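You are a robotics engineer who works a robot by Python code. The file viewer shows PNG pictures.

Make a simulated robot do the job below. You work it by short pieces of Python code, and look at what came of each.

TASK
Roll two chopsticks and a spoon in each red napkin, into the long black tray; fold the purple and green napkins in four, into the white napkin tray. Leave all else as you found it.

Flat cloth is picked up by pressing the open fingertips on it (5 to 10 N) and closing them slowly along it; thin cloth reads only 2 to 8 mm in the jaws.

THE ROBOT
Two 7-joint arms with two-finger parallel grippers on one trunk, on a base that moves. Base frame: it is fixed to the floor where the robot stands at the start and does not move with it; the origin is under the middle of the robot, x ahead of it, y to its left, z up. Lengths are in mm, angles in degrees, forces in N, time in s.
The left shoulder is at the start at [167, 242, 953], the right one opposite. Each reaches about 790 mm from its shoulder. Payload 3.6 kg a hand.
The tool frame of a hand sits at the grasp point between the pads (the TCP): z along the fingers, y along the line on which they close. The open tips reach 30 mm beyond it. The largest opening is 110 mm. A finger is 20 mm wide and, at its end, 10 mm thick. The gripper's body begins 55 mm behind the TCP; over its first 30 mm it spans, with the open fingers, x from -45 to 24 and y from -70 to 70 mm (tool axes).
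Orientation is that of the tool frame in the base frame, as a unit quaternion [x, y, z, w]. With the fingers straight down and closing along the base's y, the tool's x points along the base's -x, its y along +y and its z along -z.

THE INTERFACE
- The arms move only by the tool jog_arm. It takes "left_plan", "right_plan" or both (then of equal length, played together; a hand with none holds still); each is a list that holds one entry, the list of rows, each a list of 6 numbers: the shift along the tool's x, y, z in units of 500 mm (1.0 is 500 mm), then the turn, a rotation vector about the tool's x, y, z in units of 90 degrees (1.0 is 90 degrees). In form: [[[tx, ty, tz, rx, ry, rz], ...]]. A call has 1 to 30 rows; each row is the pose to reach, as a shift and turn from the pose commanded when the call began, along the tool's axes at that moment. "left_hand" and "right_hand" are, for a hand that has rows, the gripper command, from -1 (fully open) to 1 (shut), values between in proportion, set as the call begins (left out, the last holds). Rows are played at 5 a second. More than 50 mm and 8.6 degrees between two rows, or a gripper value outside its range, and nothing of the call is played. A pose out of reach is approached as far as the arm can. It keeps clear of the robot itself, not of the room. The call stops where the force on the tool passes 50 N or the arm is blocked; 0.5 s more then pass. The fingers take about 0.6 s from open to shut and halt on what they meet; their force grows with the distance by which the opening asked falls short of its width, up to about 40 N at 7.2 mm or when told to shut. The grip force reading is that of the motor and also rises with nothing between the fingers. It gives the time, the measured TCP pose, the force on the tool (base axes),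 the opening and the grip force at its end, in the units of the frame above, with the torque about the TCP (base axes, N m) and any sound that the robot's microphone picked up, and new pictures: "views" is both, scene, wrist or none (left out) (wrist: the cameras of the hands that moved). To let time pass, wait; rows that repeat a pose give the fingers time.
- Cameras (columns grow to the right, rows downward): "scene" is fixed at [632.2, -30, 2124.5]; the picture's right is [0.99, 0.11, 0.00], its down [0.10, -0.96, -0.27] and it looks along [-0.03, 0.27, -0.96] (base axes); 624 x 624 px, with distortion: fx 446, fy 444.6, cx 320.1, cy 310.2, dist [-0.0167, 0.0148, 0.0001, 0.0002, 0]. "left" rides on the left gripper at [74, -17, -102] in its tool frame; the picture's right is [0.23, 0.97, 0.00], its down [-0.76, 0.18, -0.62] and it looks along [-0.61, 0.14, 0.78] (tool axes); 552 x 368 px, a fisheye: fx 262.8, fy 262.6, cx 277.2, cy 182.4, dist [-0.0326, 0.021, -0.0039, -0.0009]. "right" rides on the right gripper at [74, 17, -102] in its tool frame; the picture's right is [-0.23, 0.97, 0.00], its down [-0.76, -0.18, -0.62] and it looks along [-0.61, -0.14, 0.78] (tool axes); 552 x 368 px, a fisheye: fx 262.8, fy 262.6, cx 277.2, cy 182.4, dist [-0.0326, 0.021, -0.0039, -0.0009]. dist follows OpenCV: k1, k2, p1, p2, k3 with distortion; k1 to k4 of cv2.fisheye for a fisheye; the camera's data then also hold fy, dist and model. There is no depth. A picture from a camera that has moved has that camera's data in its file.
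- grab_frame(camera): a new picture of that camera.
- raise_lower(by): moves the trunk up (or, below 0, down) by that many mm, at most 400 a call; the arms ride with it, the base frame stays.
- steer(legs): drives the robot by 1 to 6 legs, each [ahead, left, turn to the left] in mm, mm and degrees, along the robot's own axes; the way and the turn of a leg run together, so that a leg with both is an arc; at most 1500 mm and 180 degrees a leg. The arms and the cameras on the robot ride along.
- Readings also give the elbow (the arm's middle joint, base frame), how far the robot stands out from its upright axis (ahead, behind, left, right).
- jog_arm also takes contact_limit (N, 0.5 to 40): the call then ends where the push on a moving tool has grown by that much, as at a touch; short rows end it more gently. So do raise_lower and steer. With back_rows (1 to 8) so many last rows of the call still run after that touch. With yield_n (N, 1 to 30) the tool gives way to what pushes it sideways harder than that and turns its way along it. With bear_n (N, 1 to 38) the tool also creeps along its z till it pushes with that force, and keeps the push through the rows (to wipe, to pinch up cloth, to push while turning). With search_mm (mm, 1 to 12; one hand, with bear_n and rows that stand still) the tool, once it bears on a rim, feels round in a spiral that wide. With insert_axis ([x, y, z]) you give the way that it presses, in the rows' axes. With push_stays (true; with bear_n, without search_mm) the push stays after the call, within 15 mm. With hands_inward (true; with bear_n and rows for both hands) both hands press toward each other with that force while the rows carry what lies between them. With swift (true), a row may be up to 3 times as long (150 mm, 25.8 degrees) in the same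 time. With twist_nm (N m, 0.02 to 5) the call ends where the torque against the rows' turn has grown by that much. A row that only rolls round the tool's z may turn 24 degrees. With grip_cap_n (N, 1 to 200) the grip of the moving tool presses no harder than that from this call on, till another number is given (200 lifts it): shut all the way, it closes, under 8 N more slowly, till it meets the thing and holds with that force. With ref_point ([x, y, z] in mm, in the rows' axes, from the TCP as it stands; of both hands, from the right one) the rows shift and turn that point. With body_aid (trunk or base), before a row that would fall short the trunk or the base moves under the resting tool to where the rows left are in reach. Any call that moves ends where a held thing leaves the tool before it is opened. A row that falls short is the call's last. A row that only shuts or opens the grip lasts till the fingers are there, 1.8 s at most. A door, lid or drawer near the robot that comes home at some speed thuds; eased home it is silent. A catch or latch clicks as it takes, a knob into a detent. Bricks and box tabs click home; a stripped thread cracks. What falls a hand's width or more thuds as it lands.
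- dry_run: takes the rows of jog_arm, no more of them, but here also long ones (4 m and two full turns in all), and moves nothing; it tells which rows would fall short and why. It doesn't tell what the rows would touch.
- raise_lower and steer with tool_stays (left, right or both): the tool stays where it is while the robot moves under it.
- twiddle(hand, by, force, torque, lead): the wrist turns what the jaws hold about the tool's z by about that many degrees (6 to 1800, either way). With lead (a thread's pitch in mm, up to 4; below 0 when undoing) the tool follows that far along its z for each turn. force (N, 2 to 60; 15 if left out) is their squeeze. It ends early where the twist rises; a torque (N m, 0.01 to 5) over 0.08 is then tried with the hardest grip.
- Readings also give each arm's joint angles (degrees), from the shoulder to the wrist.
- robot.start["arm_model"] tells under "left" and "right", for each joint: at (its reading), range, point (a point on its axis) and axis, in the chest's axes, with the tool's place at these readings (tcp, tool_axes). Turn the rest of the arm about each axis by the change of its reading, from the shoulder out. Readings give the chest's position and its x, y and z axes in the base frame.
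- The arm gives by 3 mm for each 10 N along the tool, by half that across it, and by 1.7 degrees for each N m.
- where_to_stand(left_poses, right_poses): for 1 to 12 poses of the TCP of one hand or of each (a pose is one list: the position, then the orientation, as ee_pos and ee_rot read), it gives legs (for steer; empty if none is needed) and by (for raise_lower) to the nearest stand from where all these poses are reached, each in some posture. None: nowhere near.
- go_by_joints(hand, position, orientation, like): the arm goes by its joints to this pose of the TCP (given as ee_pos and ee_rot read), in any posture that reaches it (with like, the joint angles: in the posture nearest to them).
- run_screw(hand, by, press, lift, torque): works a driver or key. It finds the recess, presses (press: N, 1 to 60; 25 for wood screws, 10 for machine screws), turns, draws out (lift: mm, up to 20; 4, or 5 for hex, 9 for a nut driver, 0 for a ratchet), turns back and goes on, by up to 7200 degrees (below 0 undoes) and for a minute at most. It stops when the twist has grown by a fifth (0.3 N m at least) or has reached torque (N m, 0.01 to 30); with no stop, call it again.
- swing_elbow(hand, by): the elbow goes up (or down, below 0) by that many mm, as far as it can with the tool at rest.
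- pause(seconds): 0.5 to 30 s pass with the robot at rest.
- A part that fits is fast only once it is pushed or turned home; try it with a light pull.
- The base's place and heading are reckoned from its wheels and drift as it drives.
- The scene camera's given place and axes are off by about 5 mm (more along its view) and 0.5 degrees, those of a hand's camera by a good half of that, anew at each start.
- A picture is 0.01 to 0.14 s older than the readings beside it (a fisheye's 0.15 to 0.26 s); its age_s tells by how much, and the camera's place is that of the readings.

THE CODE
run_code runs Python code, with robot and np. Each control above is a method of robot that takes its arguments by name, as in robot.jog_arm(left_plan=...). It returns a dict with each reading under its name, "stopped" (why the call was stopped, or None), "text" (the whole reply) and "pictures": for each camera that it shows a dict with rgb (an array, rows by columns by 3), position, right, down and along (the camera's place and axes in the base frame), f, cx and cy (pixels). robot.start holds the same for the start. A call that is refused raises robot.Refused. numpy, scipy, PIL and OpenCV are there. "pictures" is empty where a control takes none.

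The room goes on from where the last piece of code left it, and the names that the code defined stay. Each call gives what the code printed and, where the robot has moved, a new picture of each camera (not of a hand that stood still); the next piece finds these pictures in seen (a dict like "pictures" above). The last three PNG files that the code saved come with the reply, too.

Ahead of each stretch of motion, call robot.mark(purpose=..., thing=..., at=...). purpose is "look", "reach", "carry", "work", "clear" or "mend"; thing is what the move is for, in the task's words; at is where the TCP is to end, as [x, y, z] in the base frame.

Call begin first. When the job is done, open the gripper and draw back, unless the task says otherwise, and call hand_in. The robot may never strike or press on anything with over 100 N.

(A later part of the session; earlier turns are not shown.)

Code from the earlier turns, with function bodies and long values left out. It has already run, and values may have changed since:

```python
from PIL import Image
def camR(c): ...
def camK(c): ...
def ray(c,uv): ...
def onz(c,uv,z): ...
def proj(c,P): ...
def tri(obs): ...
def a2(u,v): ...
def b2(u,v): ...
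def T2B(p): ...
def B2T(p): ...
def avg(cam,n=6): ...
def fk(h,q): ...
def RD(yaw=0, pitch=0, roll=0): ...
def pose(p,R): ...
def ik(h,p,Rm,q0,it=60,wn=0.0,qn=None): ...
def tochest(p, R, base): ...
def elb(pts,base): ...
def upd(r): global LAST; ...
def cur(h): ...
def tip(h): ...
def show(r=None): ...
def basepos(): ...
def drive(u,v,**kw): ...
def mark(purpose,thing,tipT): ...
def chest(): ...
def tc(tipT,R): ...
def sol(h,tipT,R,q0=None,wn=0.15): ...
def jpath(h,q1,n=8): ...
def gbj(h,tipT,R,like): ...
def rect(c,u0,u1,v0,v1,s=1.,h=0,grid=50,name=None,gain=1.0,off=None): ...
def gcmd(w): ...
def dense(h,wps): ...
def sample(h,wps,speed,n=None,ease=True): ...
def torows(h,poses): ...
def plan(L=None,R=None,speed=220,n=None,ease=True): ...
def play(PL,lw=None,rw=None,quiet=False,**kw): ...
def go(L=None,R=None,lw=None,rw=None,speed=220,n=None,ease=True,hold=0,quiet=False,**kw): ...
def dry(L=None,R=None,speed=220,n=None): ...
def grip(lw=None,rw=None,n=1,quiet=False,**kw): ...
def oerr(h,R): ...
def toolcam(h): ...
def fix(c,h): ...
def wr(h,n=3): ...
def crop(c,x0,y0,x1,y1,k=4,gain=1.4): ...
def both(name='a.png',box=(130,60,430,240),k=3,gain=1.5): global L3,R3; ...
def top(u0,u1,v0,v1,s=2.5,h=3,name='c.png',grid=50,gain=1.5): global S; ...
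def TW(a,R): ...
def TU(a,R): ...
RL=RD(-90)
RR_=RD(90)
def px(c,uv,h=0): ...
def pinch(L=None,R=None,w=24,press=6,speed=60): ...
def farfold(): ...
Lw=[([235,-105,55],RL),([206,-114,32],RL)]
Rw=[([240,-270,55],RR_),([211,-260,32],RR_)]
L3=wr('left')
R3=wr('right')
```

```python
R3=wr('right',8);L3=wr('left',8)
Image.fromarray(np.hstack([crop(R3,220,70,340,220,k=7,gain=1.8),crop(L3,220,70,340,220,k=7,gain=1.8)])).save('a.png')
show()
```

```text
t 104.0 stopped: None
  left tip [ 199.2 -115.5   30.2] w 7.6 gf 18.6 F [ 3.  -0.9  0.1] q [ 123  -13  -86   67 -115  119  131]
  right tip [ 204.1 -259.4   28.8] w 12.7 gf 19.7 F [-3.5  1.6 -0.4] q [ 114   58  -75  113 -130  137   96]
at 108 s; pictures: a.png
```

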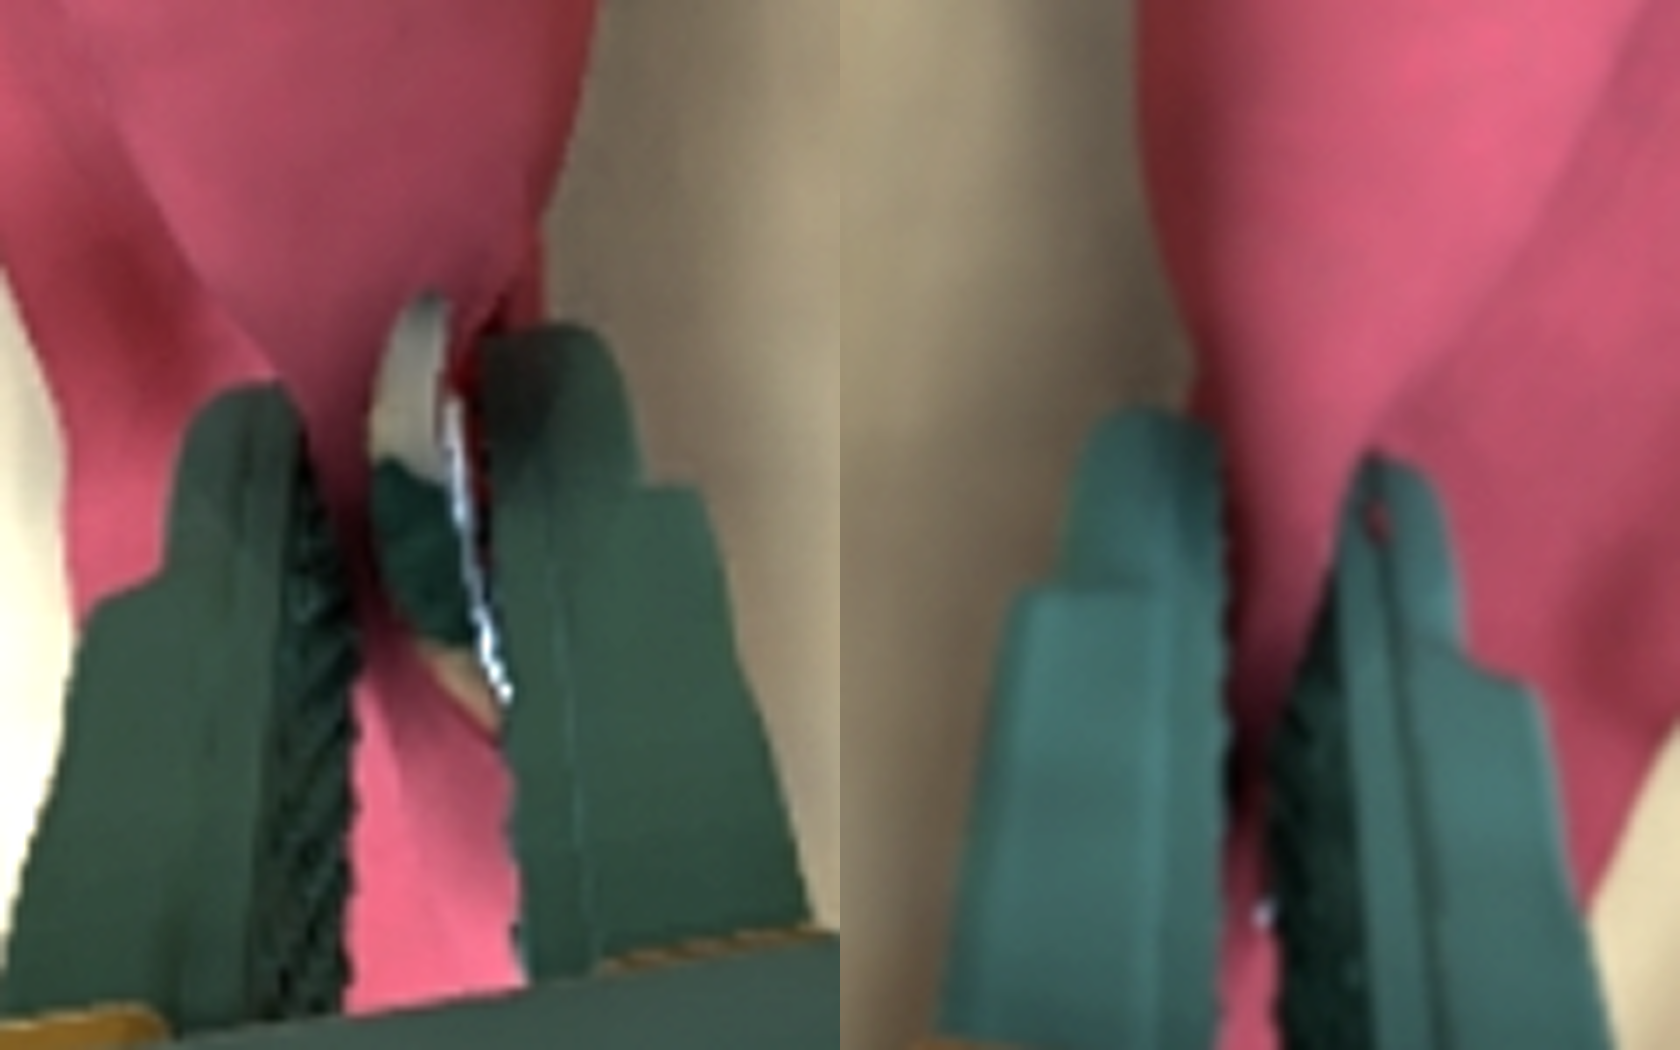

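```python
mark('mend','red napkin roll',[204,-260,5])
go(L=[([199,-115.4,6],RL)],R=[([204,-260,6],RR_)],speed=40,hold=1)
grip(lw=45,rw=62,n=4,grip_cap_n=7.5)
both(k=3,box=(60,0,500,240))
```

```text
t 109.5 stopped: None
  left tip [ 197.1 -113.5    7.2] w 8.2 gf 21.6 F [2.7 3.6 5.3] q [ 122  -11  -87   77 -121  113  140]
  right tip [ 200.4 -258.9   10.6] w 14.2 gf 20.9 F [-5.4 -3.9 14.5] q [ 109   61  -71  120 -132  130  103]
t 110.9 stopped: None
  left tip [ 196.1 -114.4    6.6] w 45.4 gf 0.2 F [ 0.3 -0.1  2. ] q [ 121  -11  -87   78 -121  113  140]
  right tip [ 202.8 -257.3    5.2] w 61.8 gf 0.1 F [0.6 0.3 0.5] q [ 108   61  -71  121 -132  129  104]
at 111 s; pictures: scene, right, left, a.png
```

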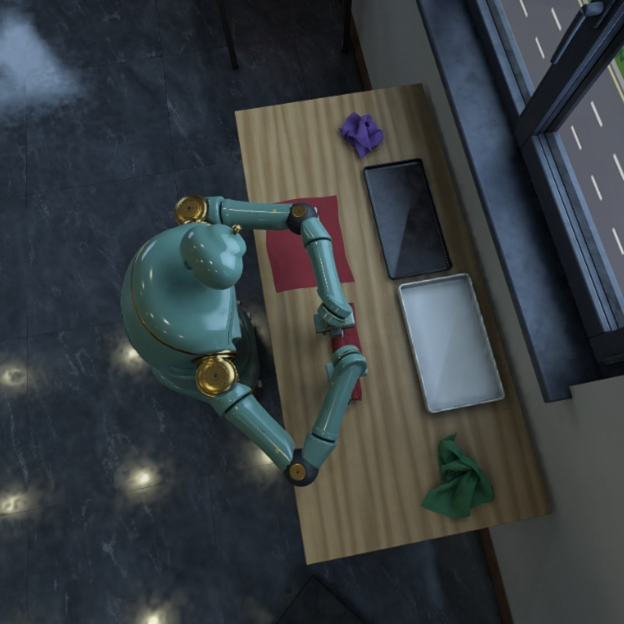

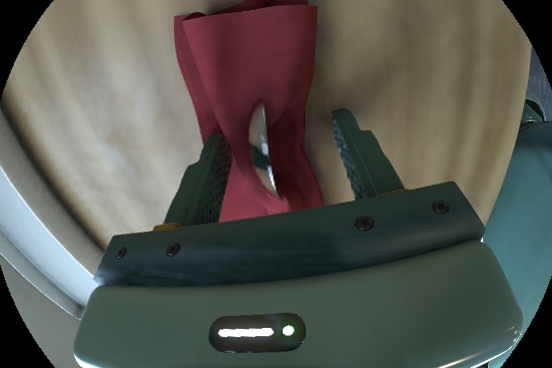

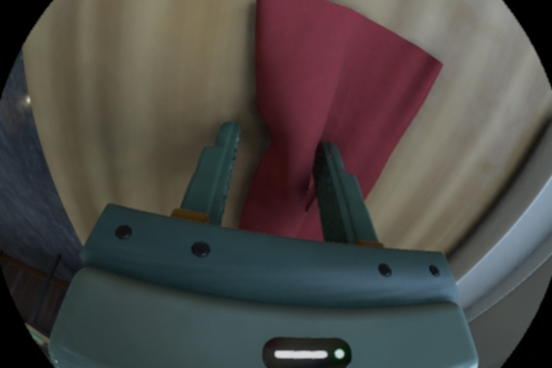

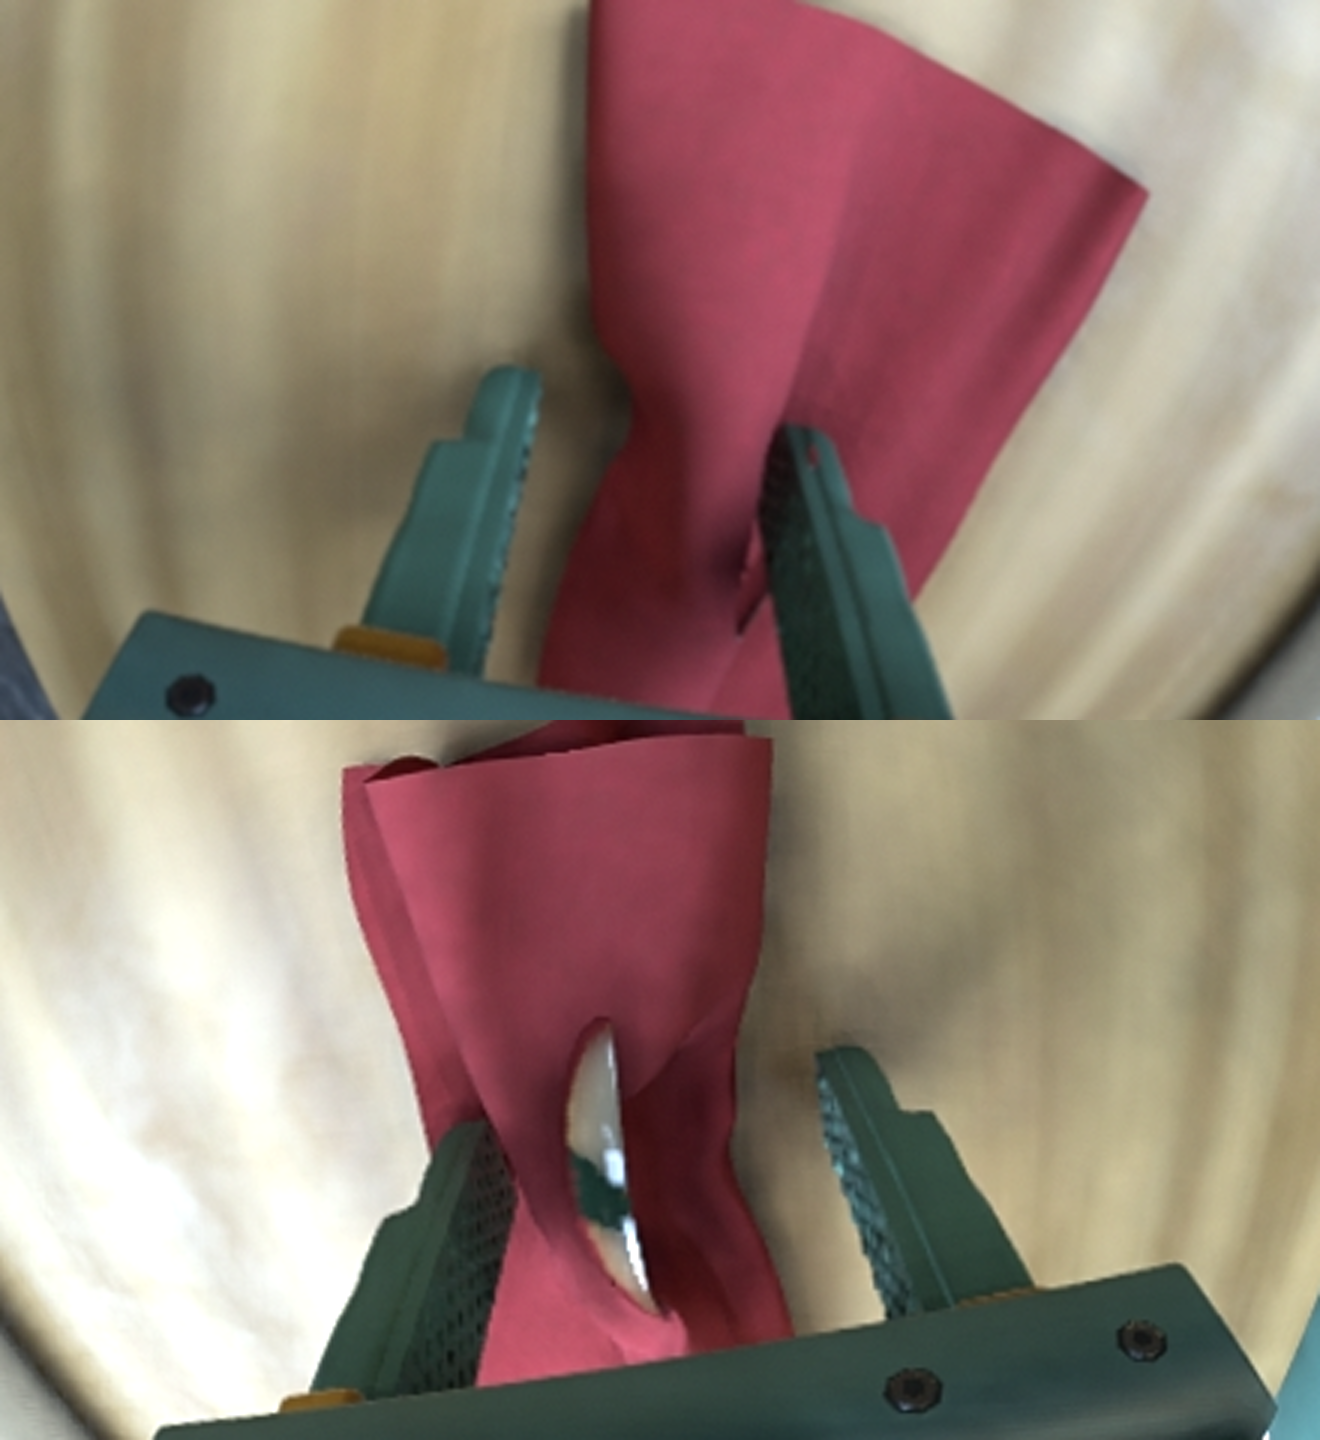

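```python
go(L=[([199,-114,38],RL)],R=[([206,-258,40],RR_)],speed=40,hold=2)
both(k=3,box=(60,0,500,240));top(100,360,-420,40)
```

```text
t 114.9 stopped: None
  left tip [ 201.9 -114.5   38.7] w 45.4 gf 0.0 F [ 0.2 -0.6 -1.4] q [ 126  -12  -87   74 -119  116  137]
  right tip [ 207.1 -260.3   39.7] w 61.8 gf 0.0 F [ 0.6  0.7 -0.1] q [ 113   61  -71  119 -132  134  100]
at 116 s; pictures: scene, right, left, a.png, c.png
```

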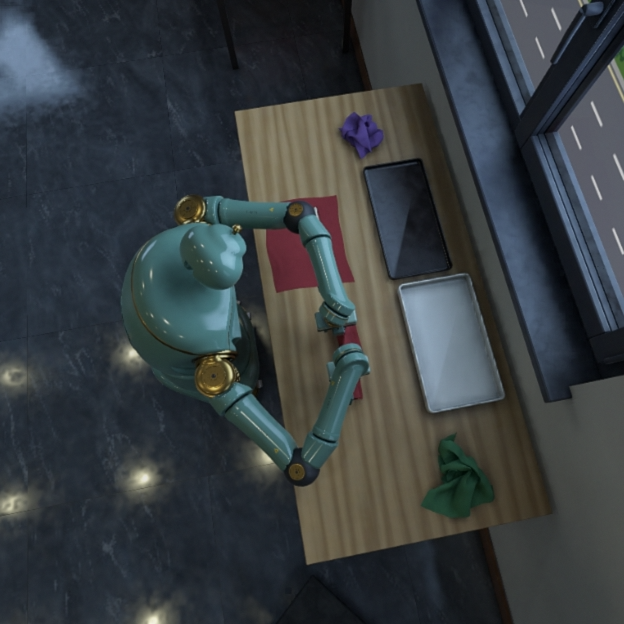

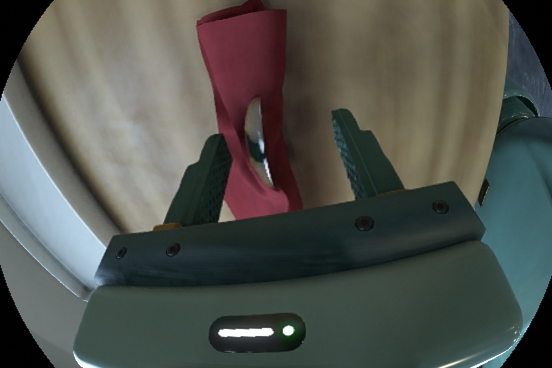

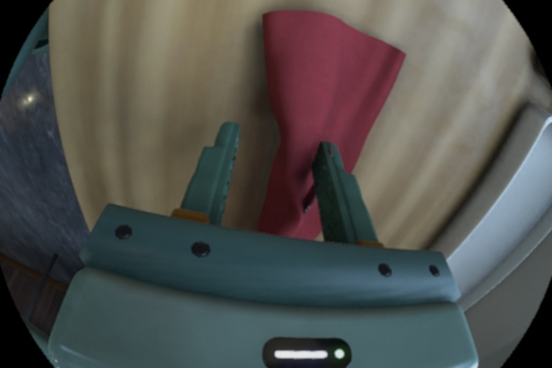

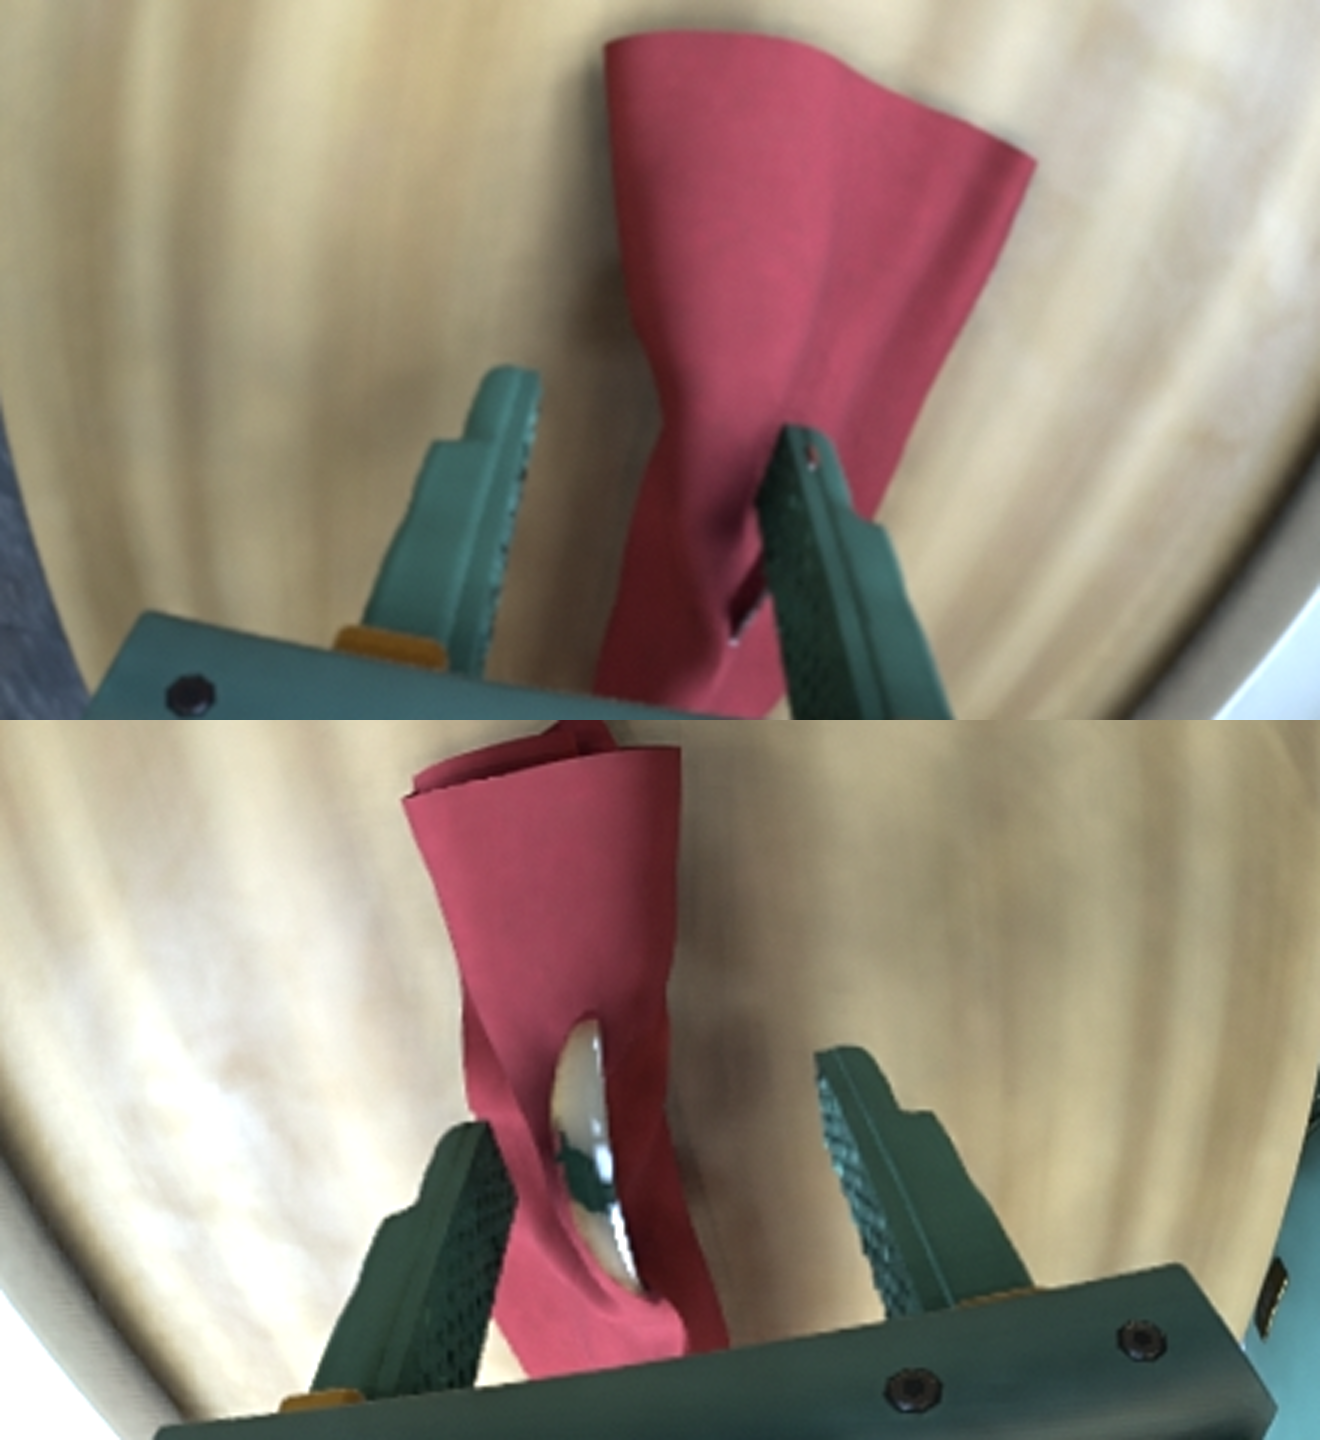

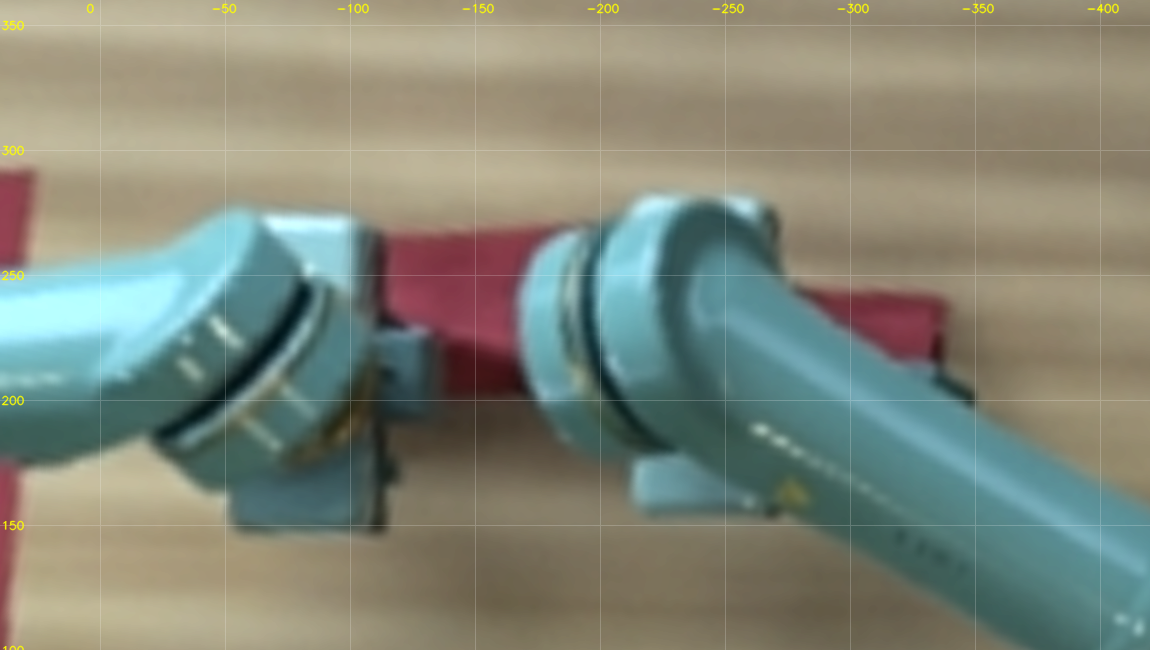

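```python
for p in [(258,100),(262,145),(272,188)]:
    print([px(R3,p,h) for h in (25,40)])
print(px(L3,(305,213),40),px(L3,(331,152),45))
Image.fromarray(np.hstack([crop(R3,220,70,340,220,k=7,gain=1.8),crop(L3,260,110,380,260,k=7,gain=2.2)])).save('a.png')
```

```text
[array([ 213.2, -280.6,   25. ]), array([ 210.7, -285.8,   40. ])]
[array([ 218.8, -249.2,   25. ]), array([ 215.8, -257.6,   40. ])]
[array([ 221. , -211.8,   25. ]), array([ 217.8, -223.9,   40. ])]
[ 232.9 -159.9   40. ] [ 231.3 -106.4   45. ]
at 116 s; pictures: a.png
```

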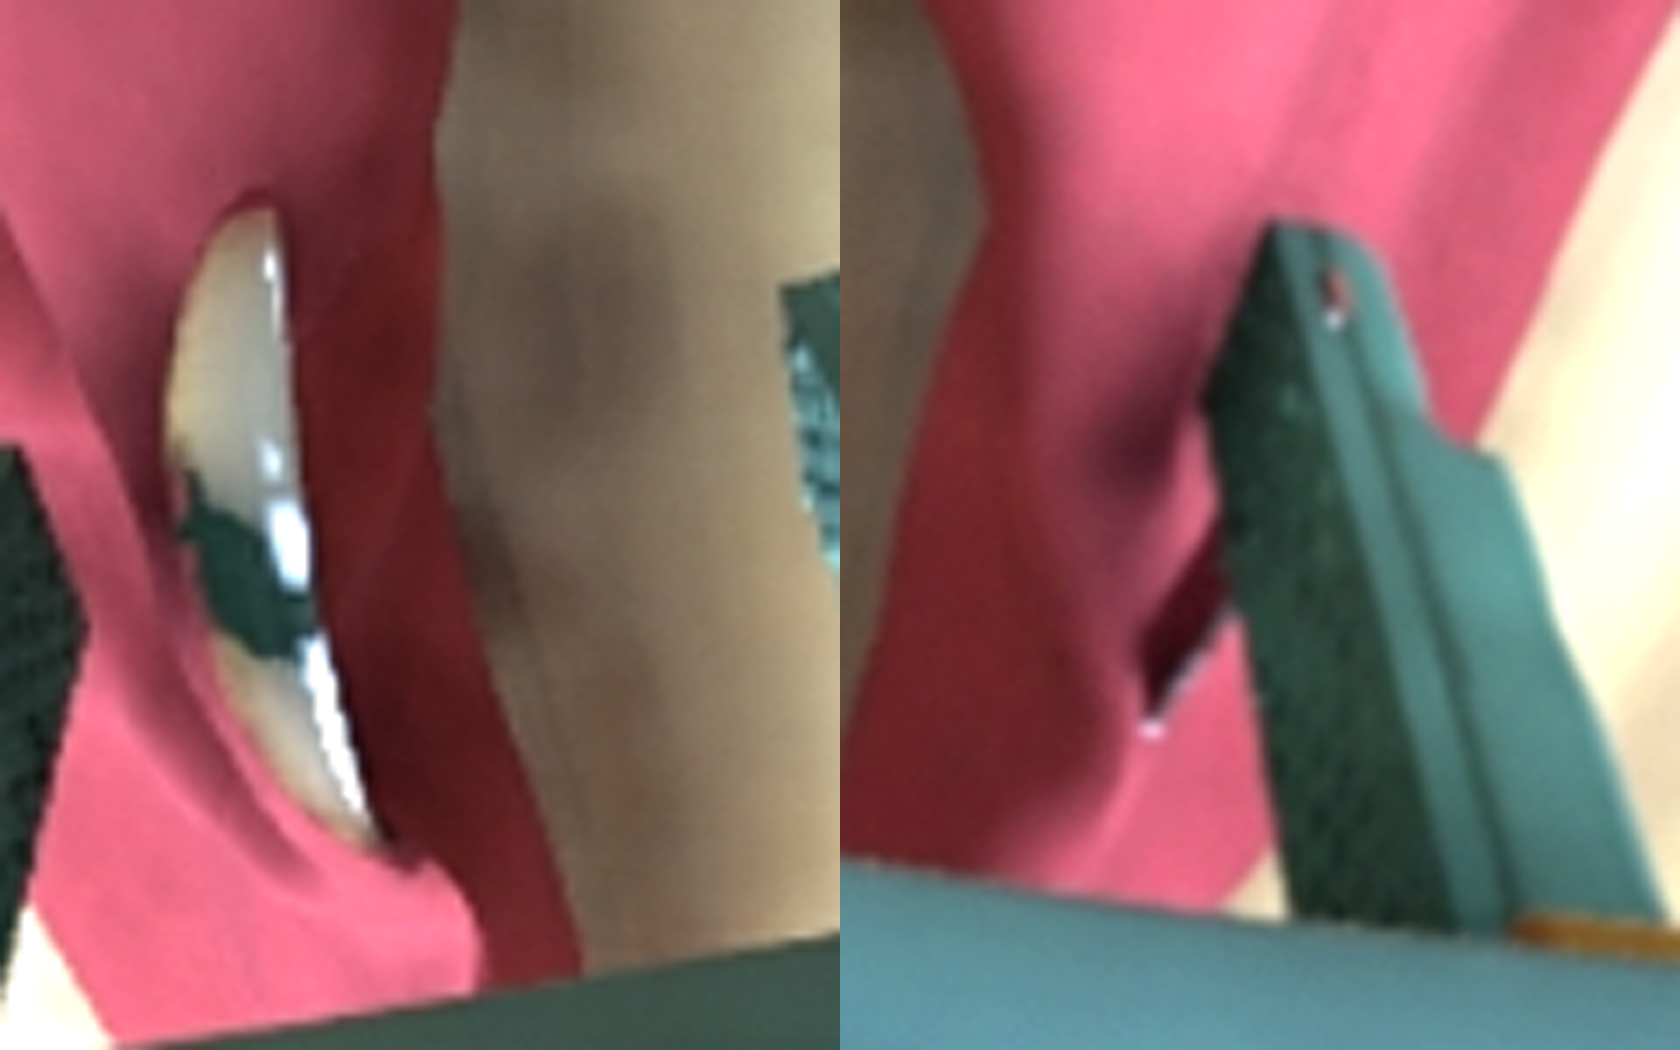

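```python
mark('mend','spoon',[215,-258,26])
go(L=[([201,-114.5,10],RL)],R=[([214,-258,27],RR_)],speed=40,hold=1)
both(k=3,box=(60,0,500,240))
```

```text
t 117.6 stopped: None
  left tip [ 199.1 -113.7    7.6] w 45.4 gf 0.1 F [ 0.7 -0.   0.4] q [ 122  -11  -88   76 -120  113  139]
  right tip [ 215.4 -256.9   26.9] w 61.8 gf 0.1 F [-0.7 -0.1 -0.2] q [ 112   60  -72  118 -132  132  100]
at 118 s; pictures: scene, right, left, a.png
```

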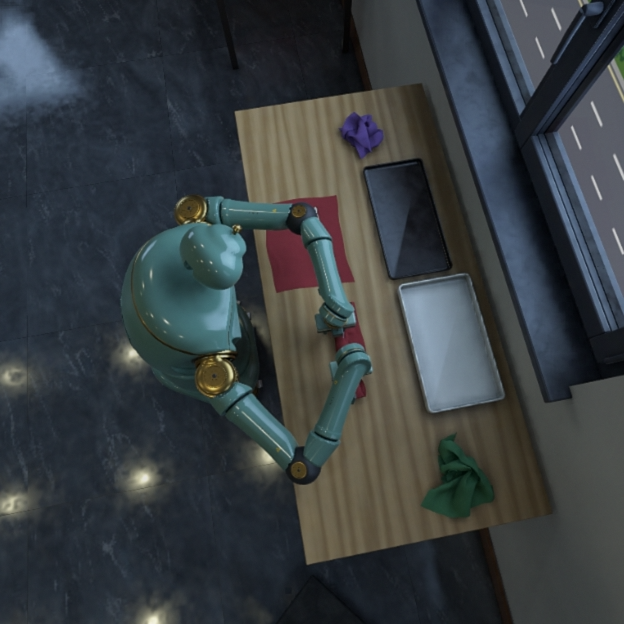

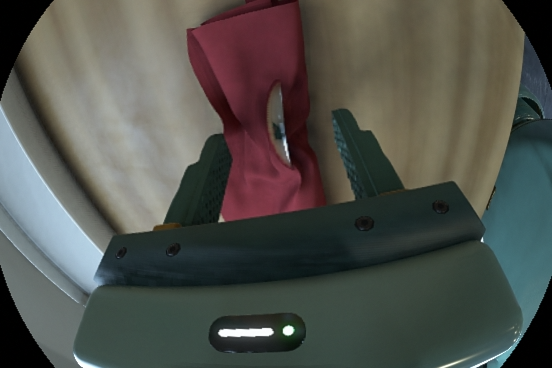

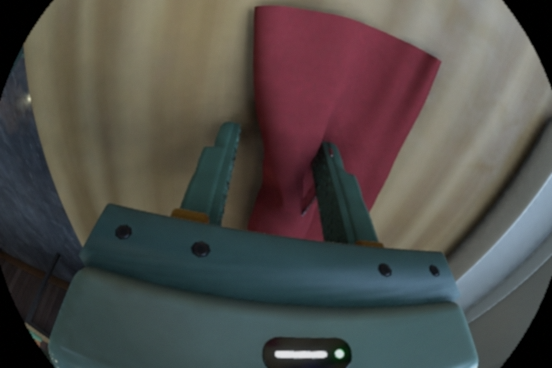

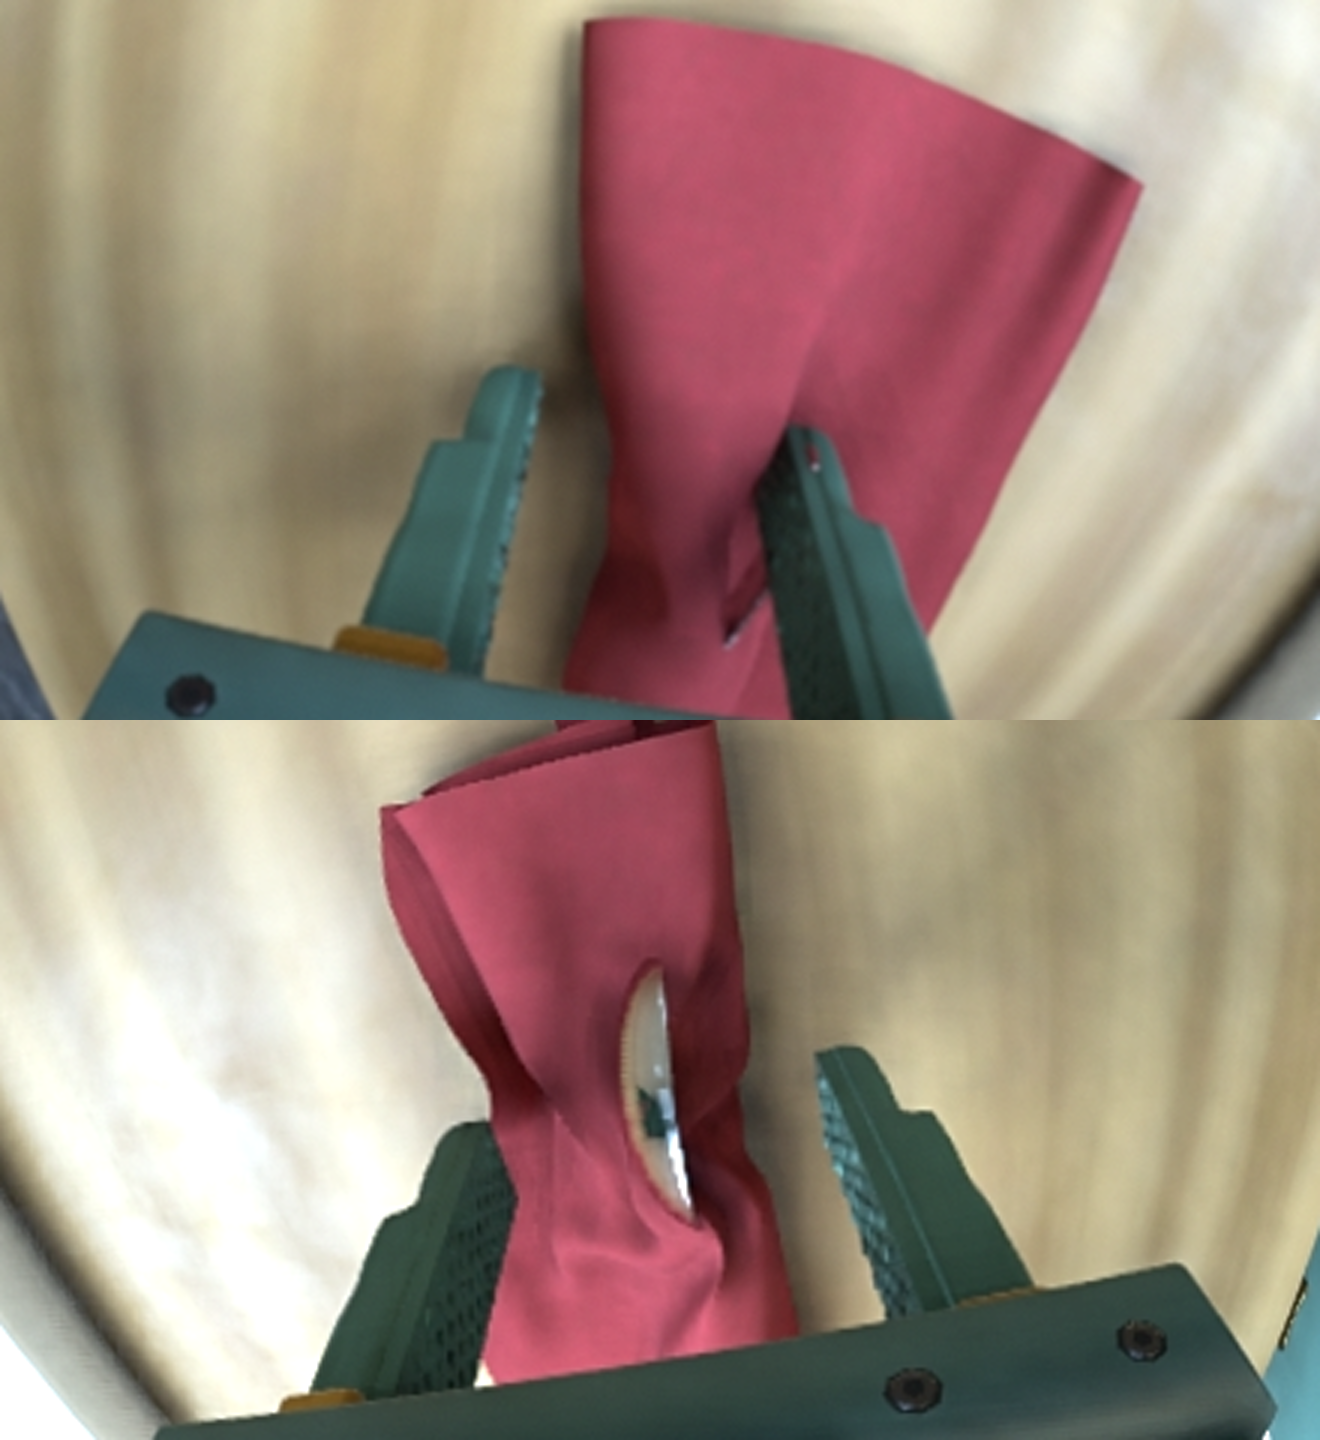

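```python
for p in [(277,81),(279,125),(291,166)]:
    print([px(R3,p,h) for h in (25,40)])
go(R=[([213.5,-263,27],RR_)],speed=40,quiet=True)
grip(rw=0,n=2,grip_cap_n=7)
both(k=3,box=(60,0,500,240))
```

```text
[array([ 206. , -291.4,   25. ]), array([ 205. , -295.7,   40. ])]
[array([ 210.7, -265.4,   25. ]), array([ 209.2, -272.6,   40. ])]
[array([ 209.6, -235.8,   25. ]), array([ 208.2, -246.3,   40. ])]
t 124.5 stopped: None
  left tip [ 198.5 -113.8    7.7] w 44.9 gf 0.0 F [-1.7 -0.4  0.6] q [ 122  -11  -88   76 -120  113  139]
  right tip [ 212.6 -264.8   28.1] w 13.0 gf 8.8 F [ 2.5 -0.1  0.4] q [ 111   61  -71  118 -132  132  100]
at 125 s; pictures: scene, right, a.png
```

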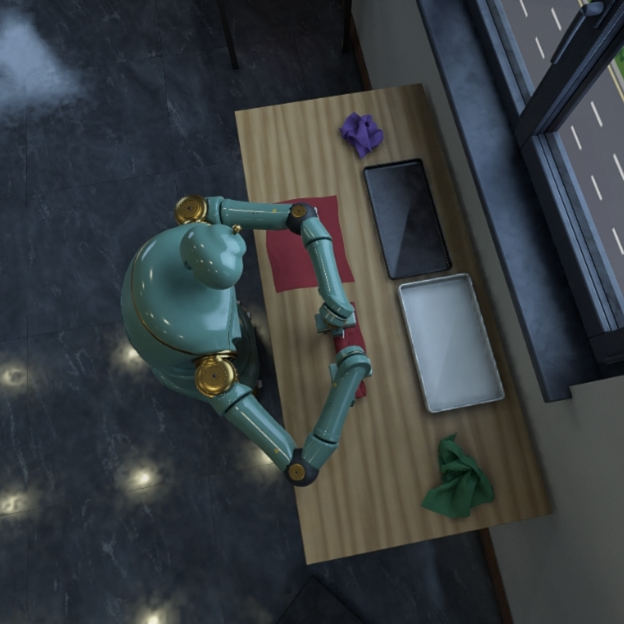

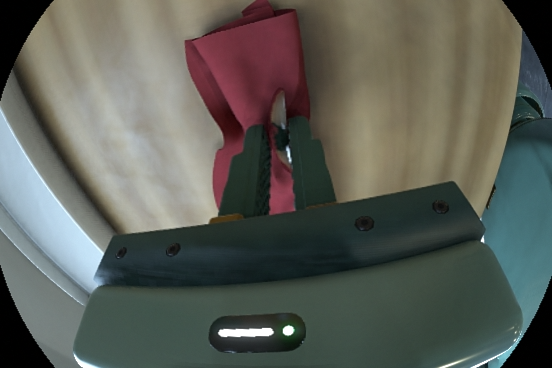

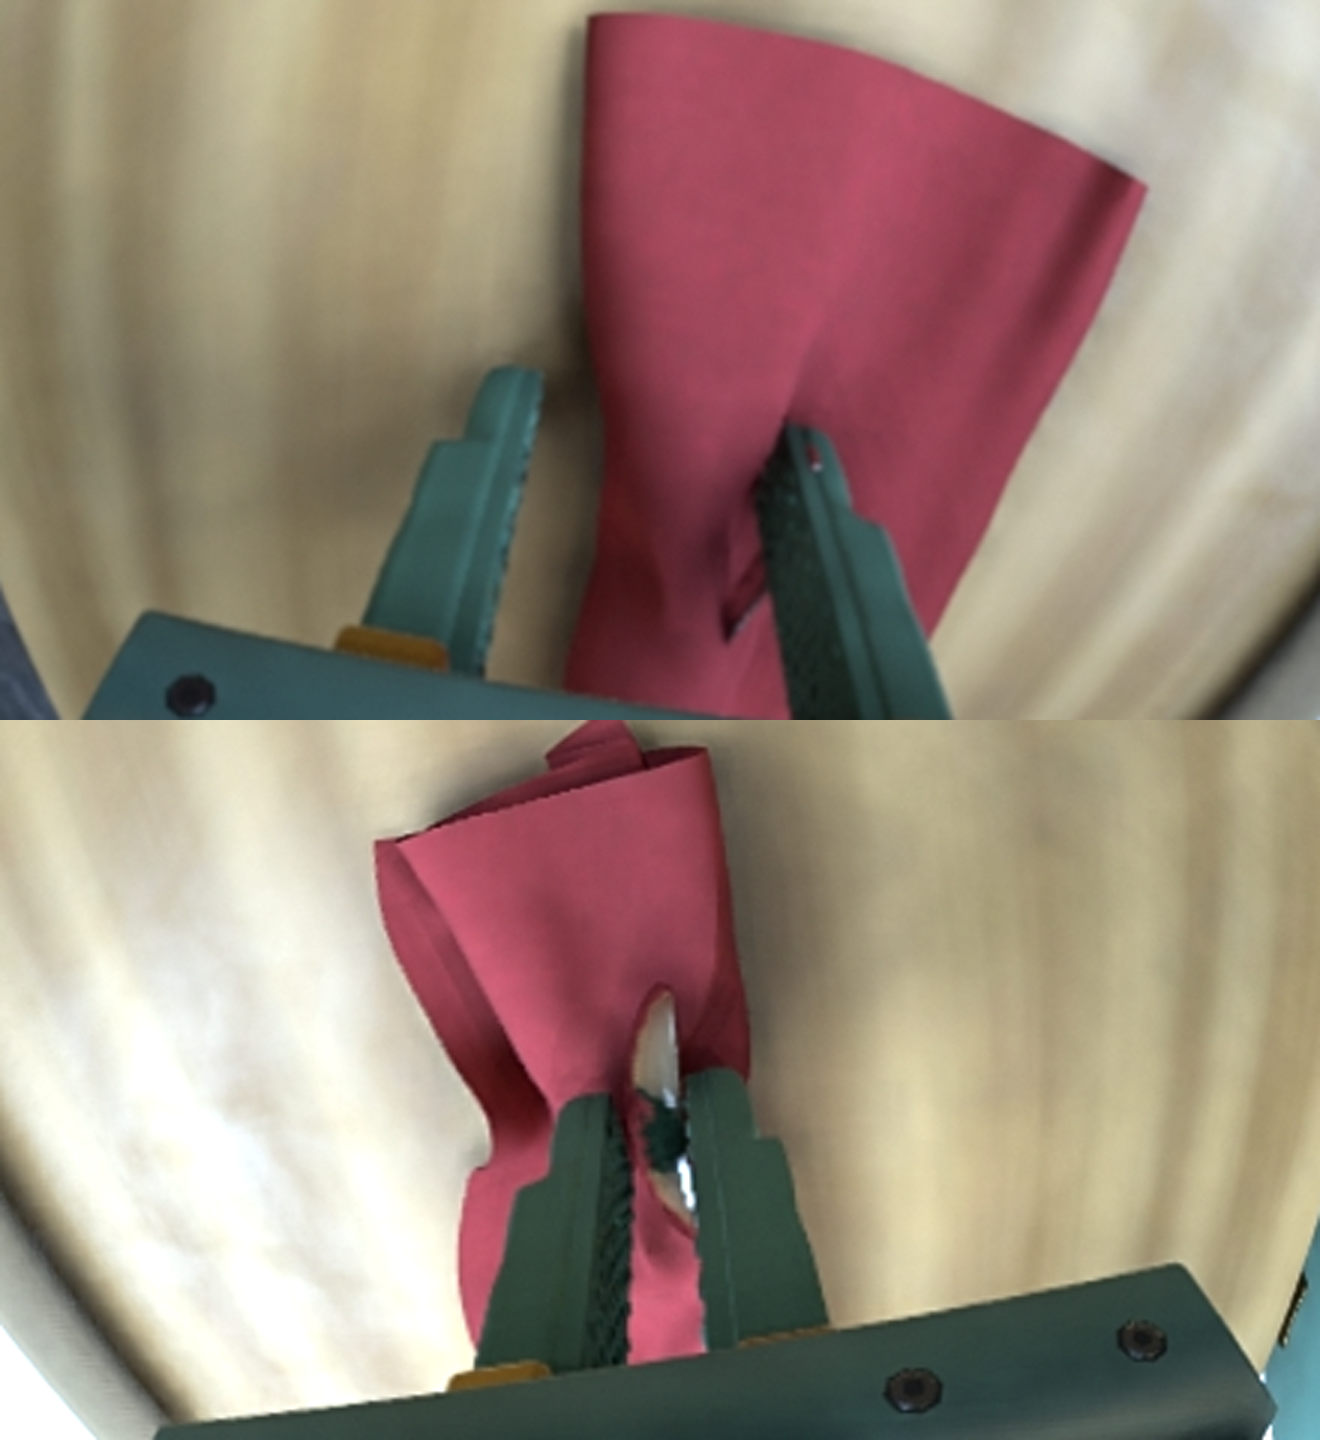

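```python
r=go(L=[([200,-86,9],RL)],speed=20,ease=False,contact_limit=12)
both(k=3,box=(60,0,500,240))
```

```text
t 128.3 stopped: stopped in row 5 (left hand): the force on the tool changed by as much as was asked; the commanded pose now lies on the row's line, as far along as the tool got
  left tip [ 198.1 -105.1    7.7] w 45.0 gf 0.0 F [-1.4 -0.5  0.5] q [ 122   -9  -87   79 -120  113  140]
  right tip [ 213.3 -260.3   28.6] w 13.1 gf 6.9 F [ 1.  -0.5 -0.6] q [ 111   61  -71  118 -132  132  101]
at 128 s; pictures: scene, left, a.png
```

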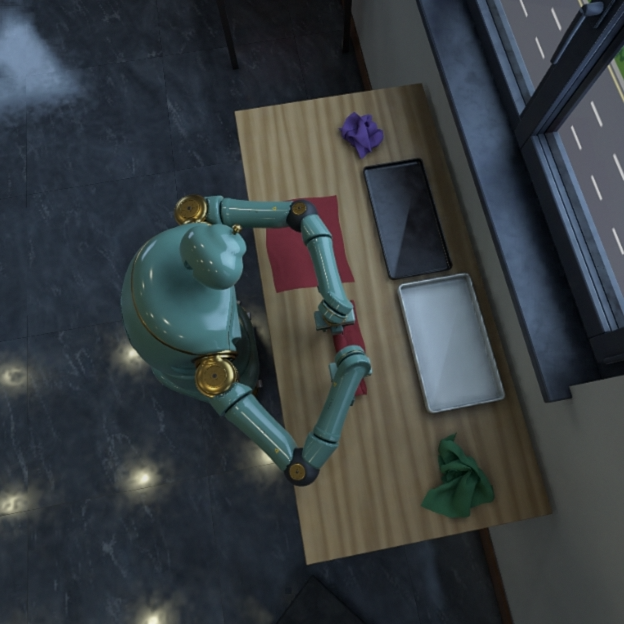

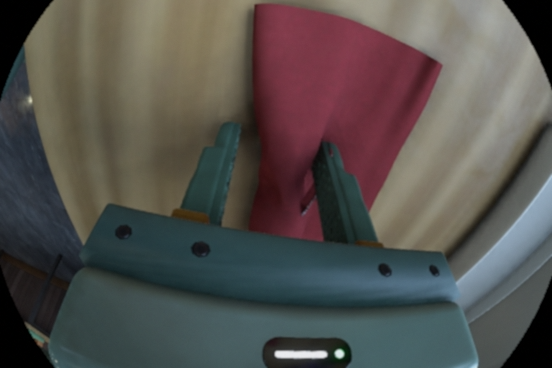

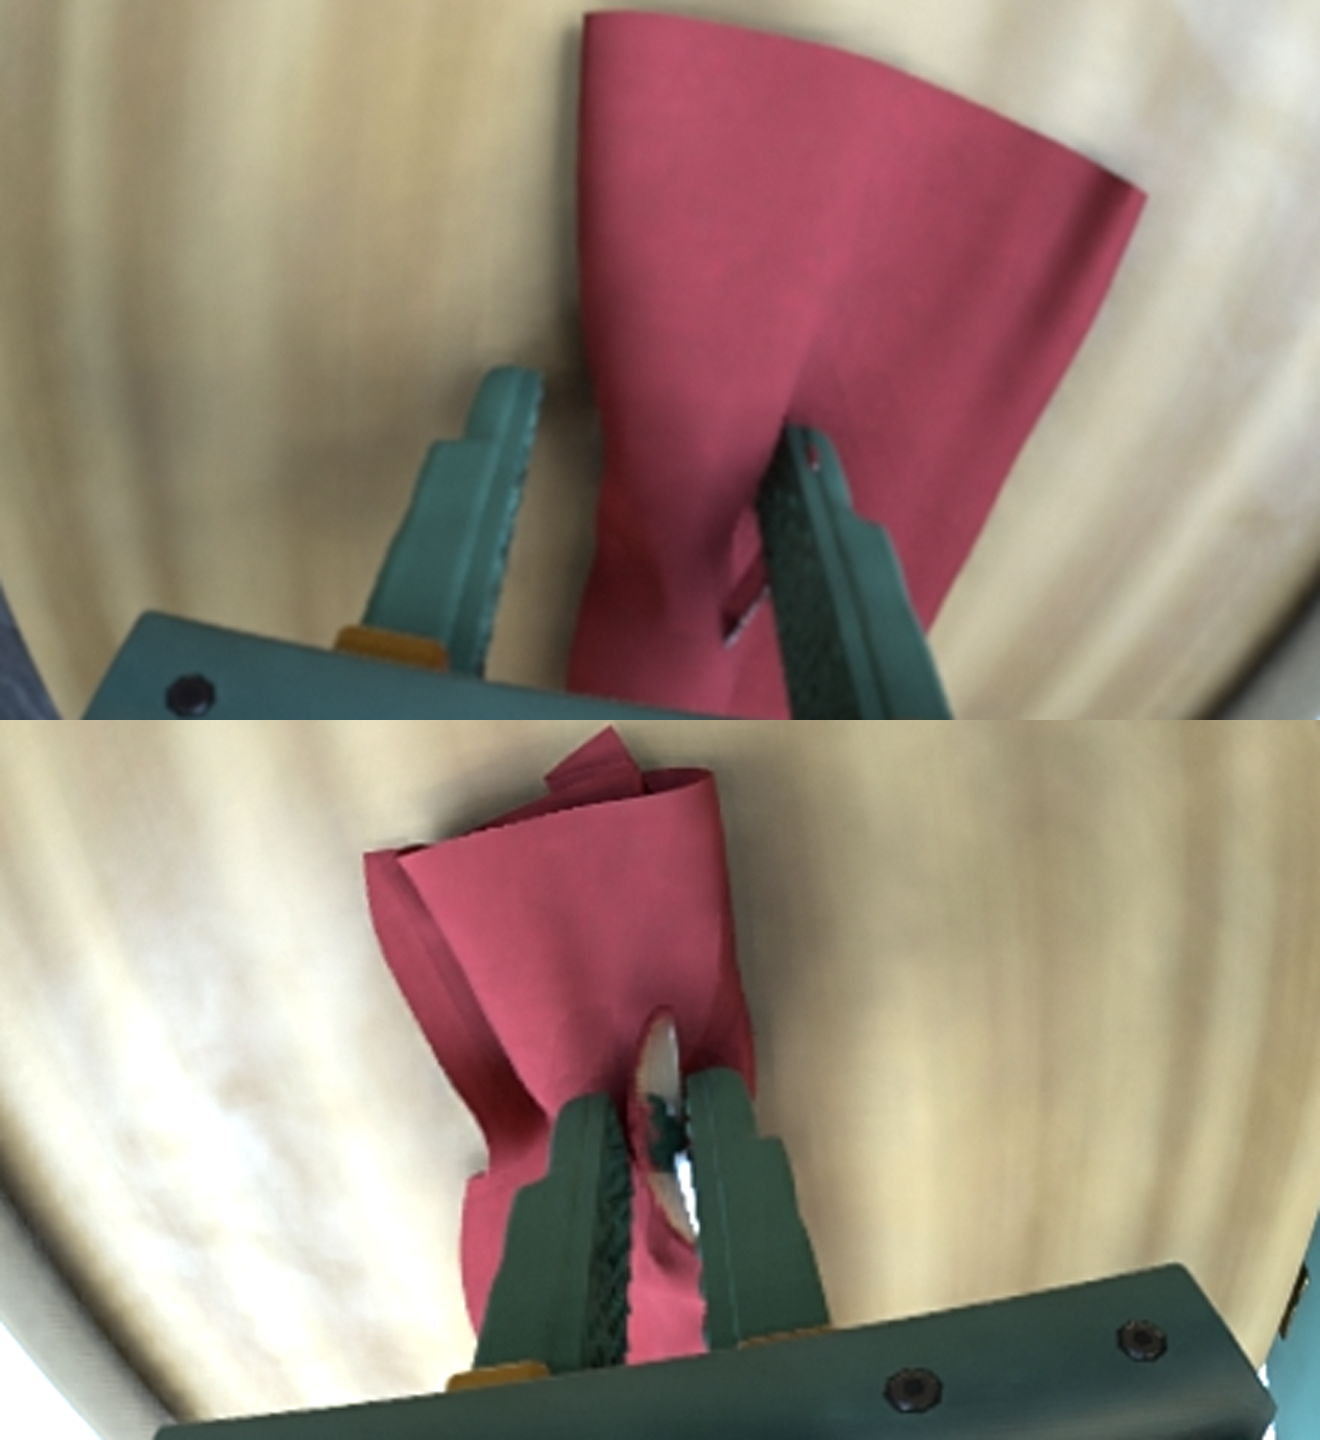

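```python
grip(rw=0,n=2,grip_cap_n=28)
p=tip('left')
r=go(L=[(p+[0,14,0],RL)],speed=15,ease=False,contact_limit=25)
print(r['left_ft_torque'],r['right_ft_torque'])
both(k=3,box=(60,0,500,240))
```

```text
t 131.5 stopped: None
  left tip [ 196.7 -106.9    7.4] w 44.8 gf 0.0 F [-2.1 -1.5  1.3] q [ 122   -9  -87   79 -120  113  140]
  right tip [ 212.9 -261.2   28.5] w 11.8 gf 23.3 F [ 5.  -0.   0.1] q [ 111   61  -70  118 -132  131  102]
t 133.3 stopped: stopped in row 5 (left hand): the force on the tool changed by as much as was asked; the commanded pose now lies on the row's line, as far along as the tool got
  left tip [195.5 -99.    8.3] w 45.0 gf 0.0 F [-1.4 -1.3  0.1] q [ 121   -8  -87   81 -120  113  140]
  right tip [ 212.9 -254.7   31. ] w 11.4 gf 20.4 F [0.4 1.1 0.2] q [ 110   60  -69  118 -131  131  104]
[-0.1, 0.23, 0.24] [0.09, -0.09, -0.41]
at 133 s; pictures: scene, right, left, a.png
```

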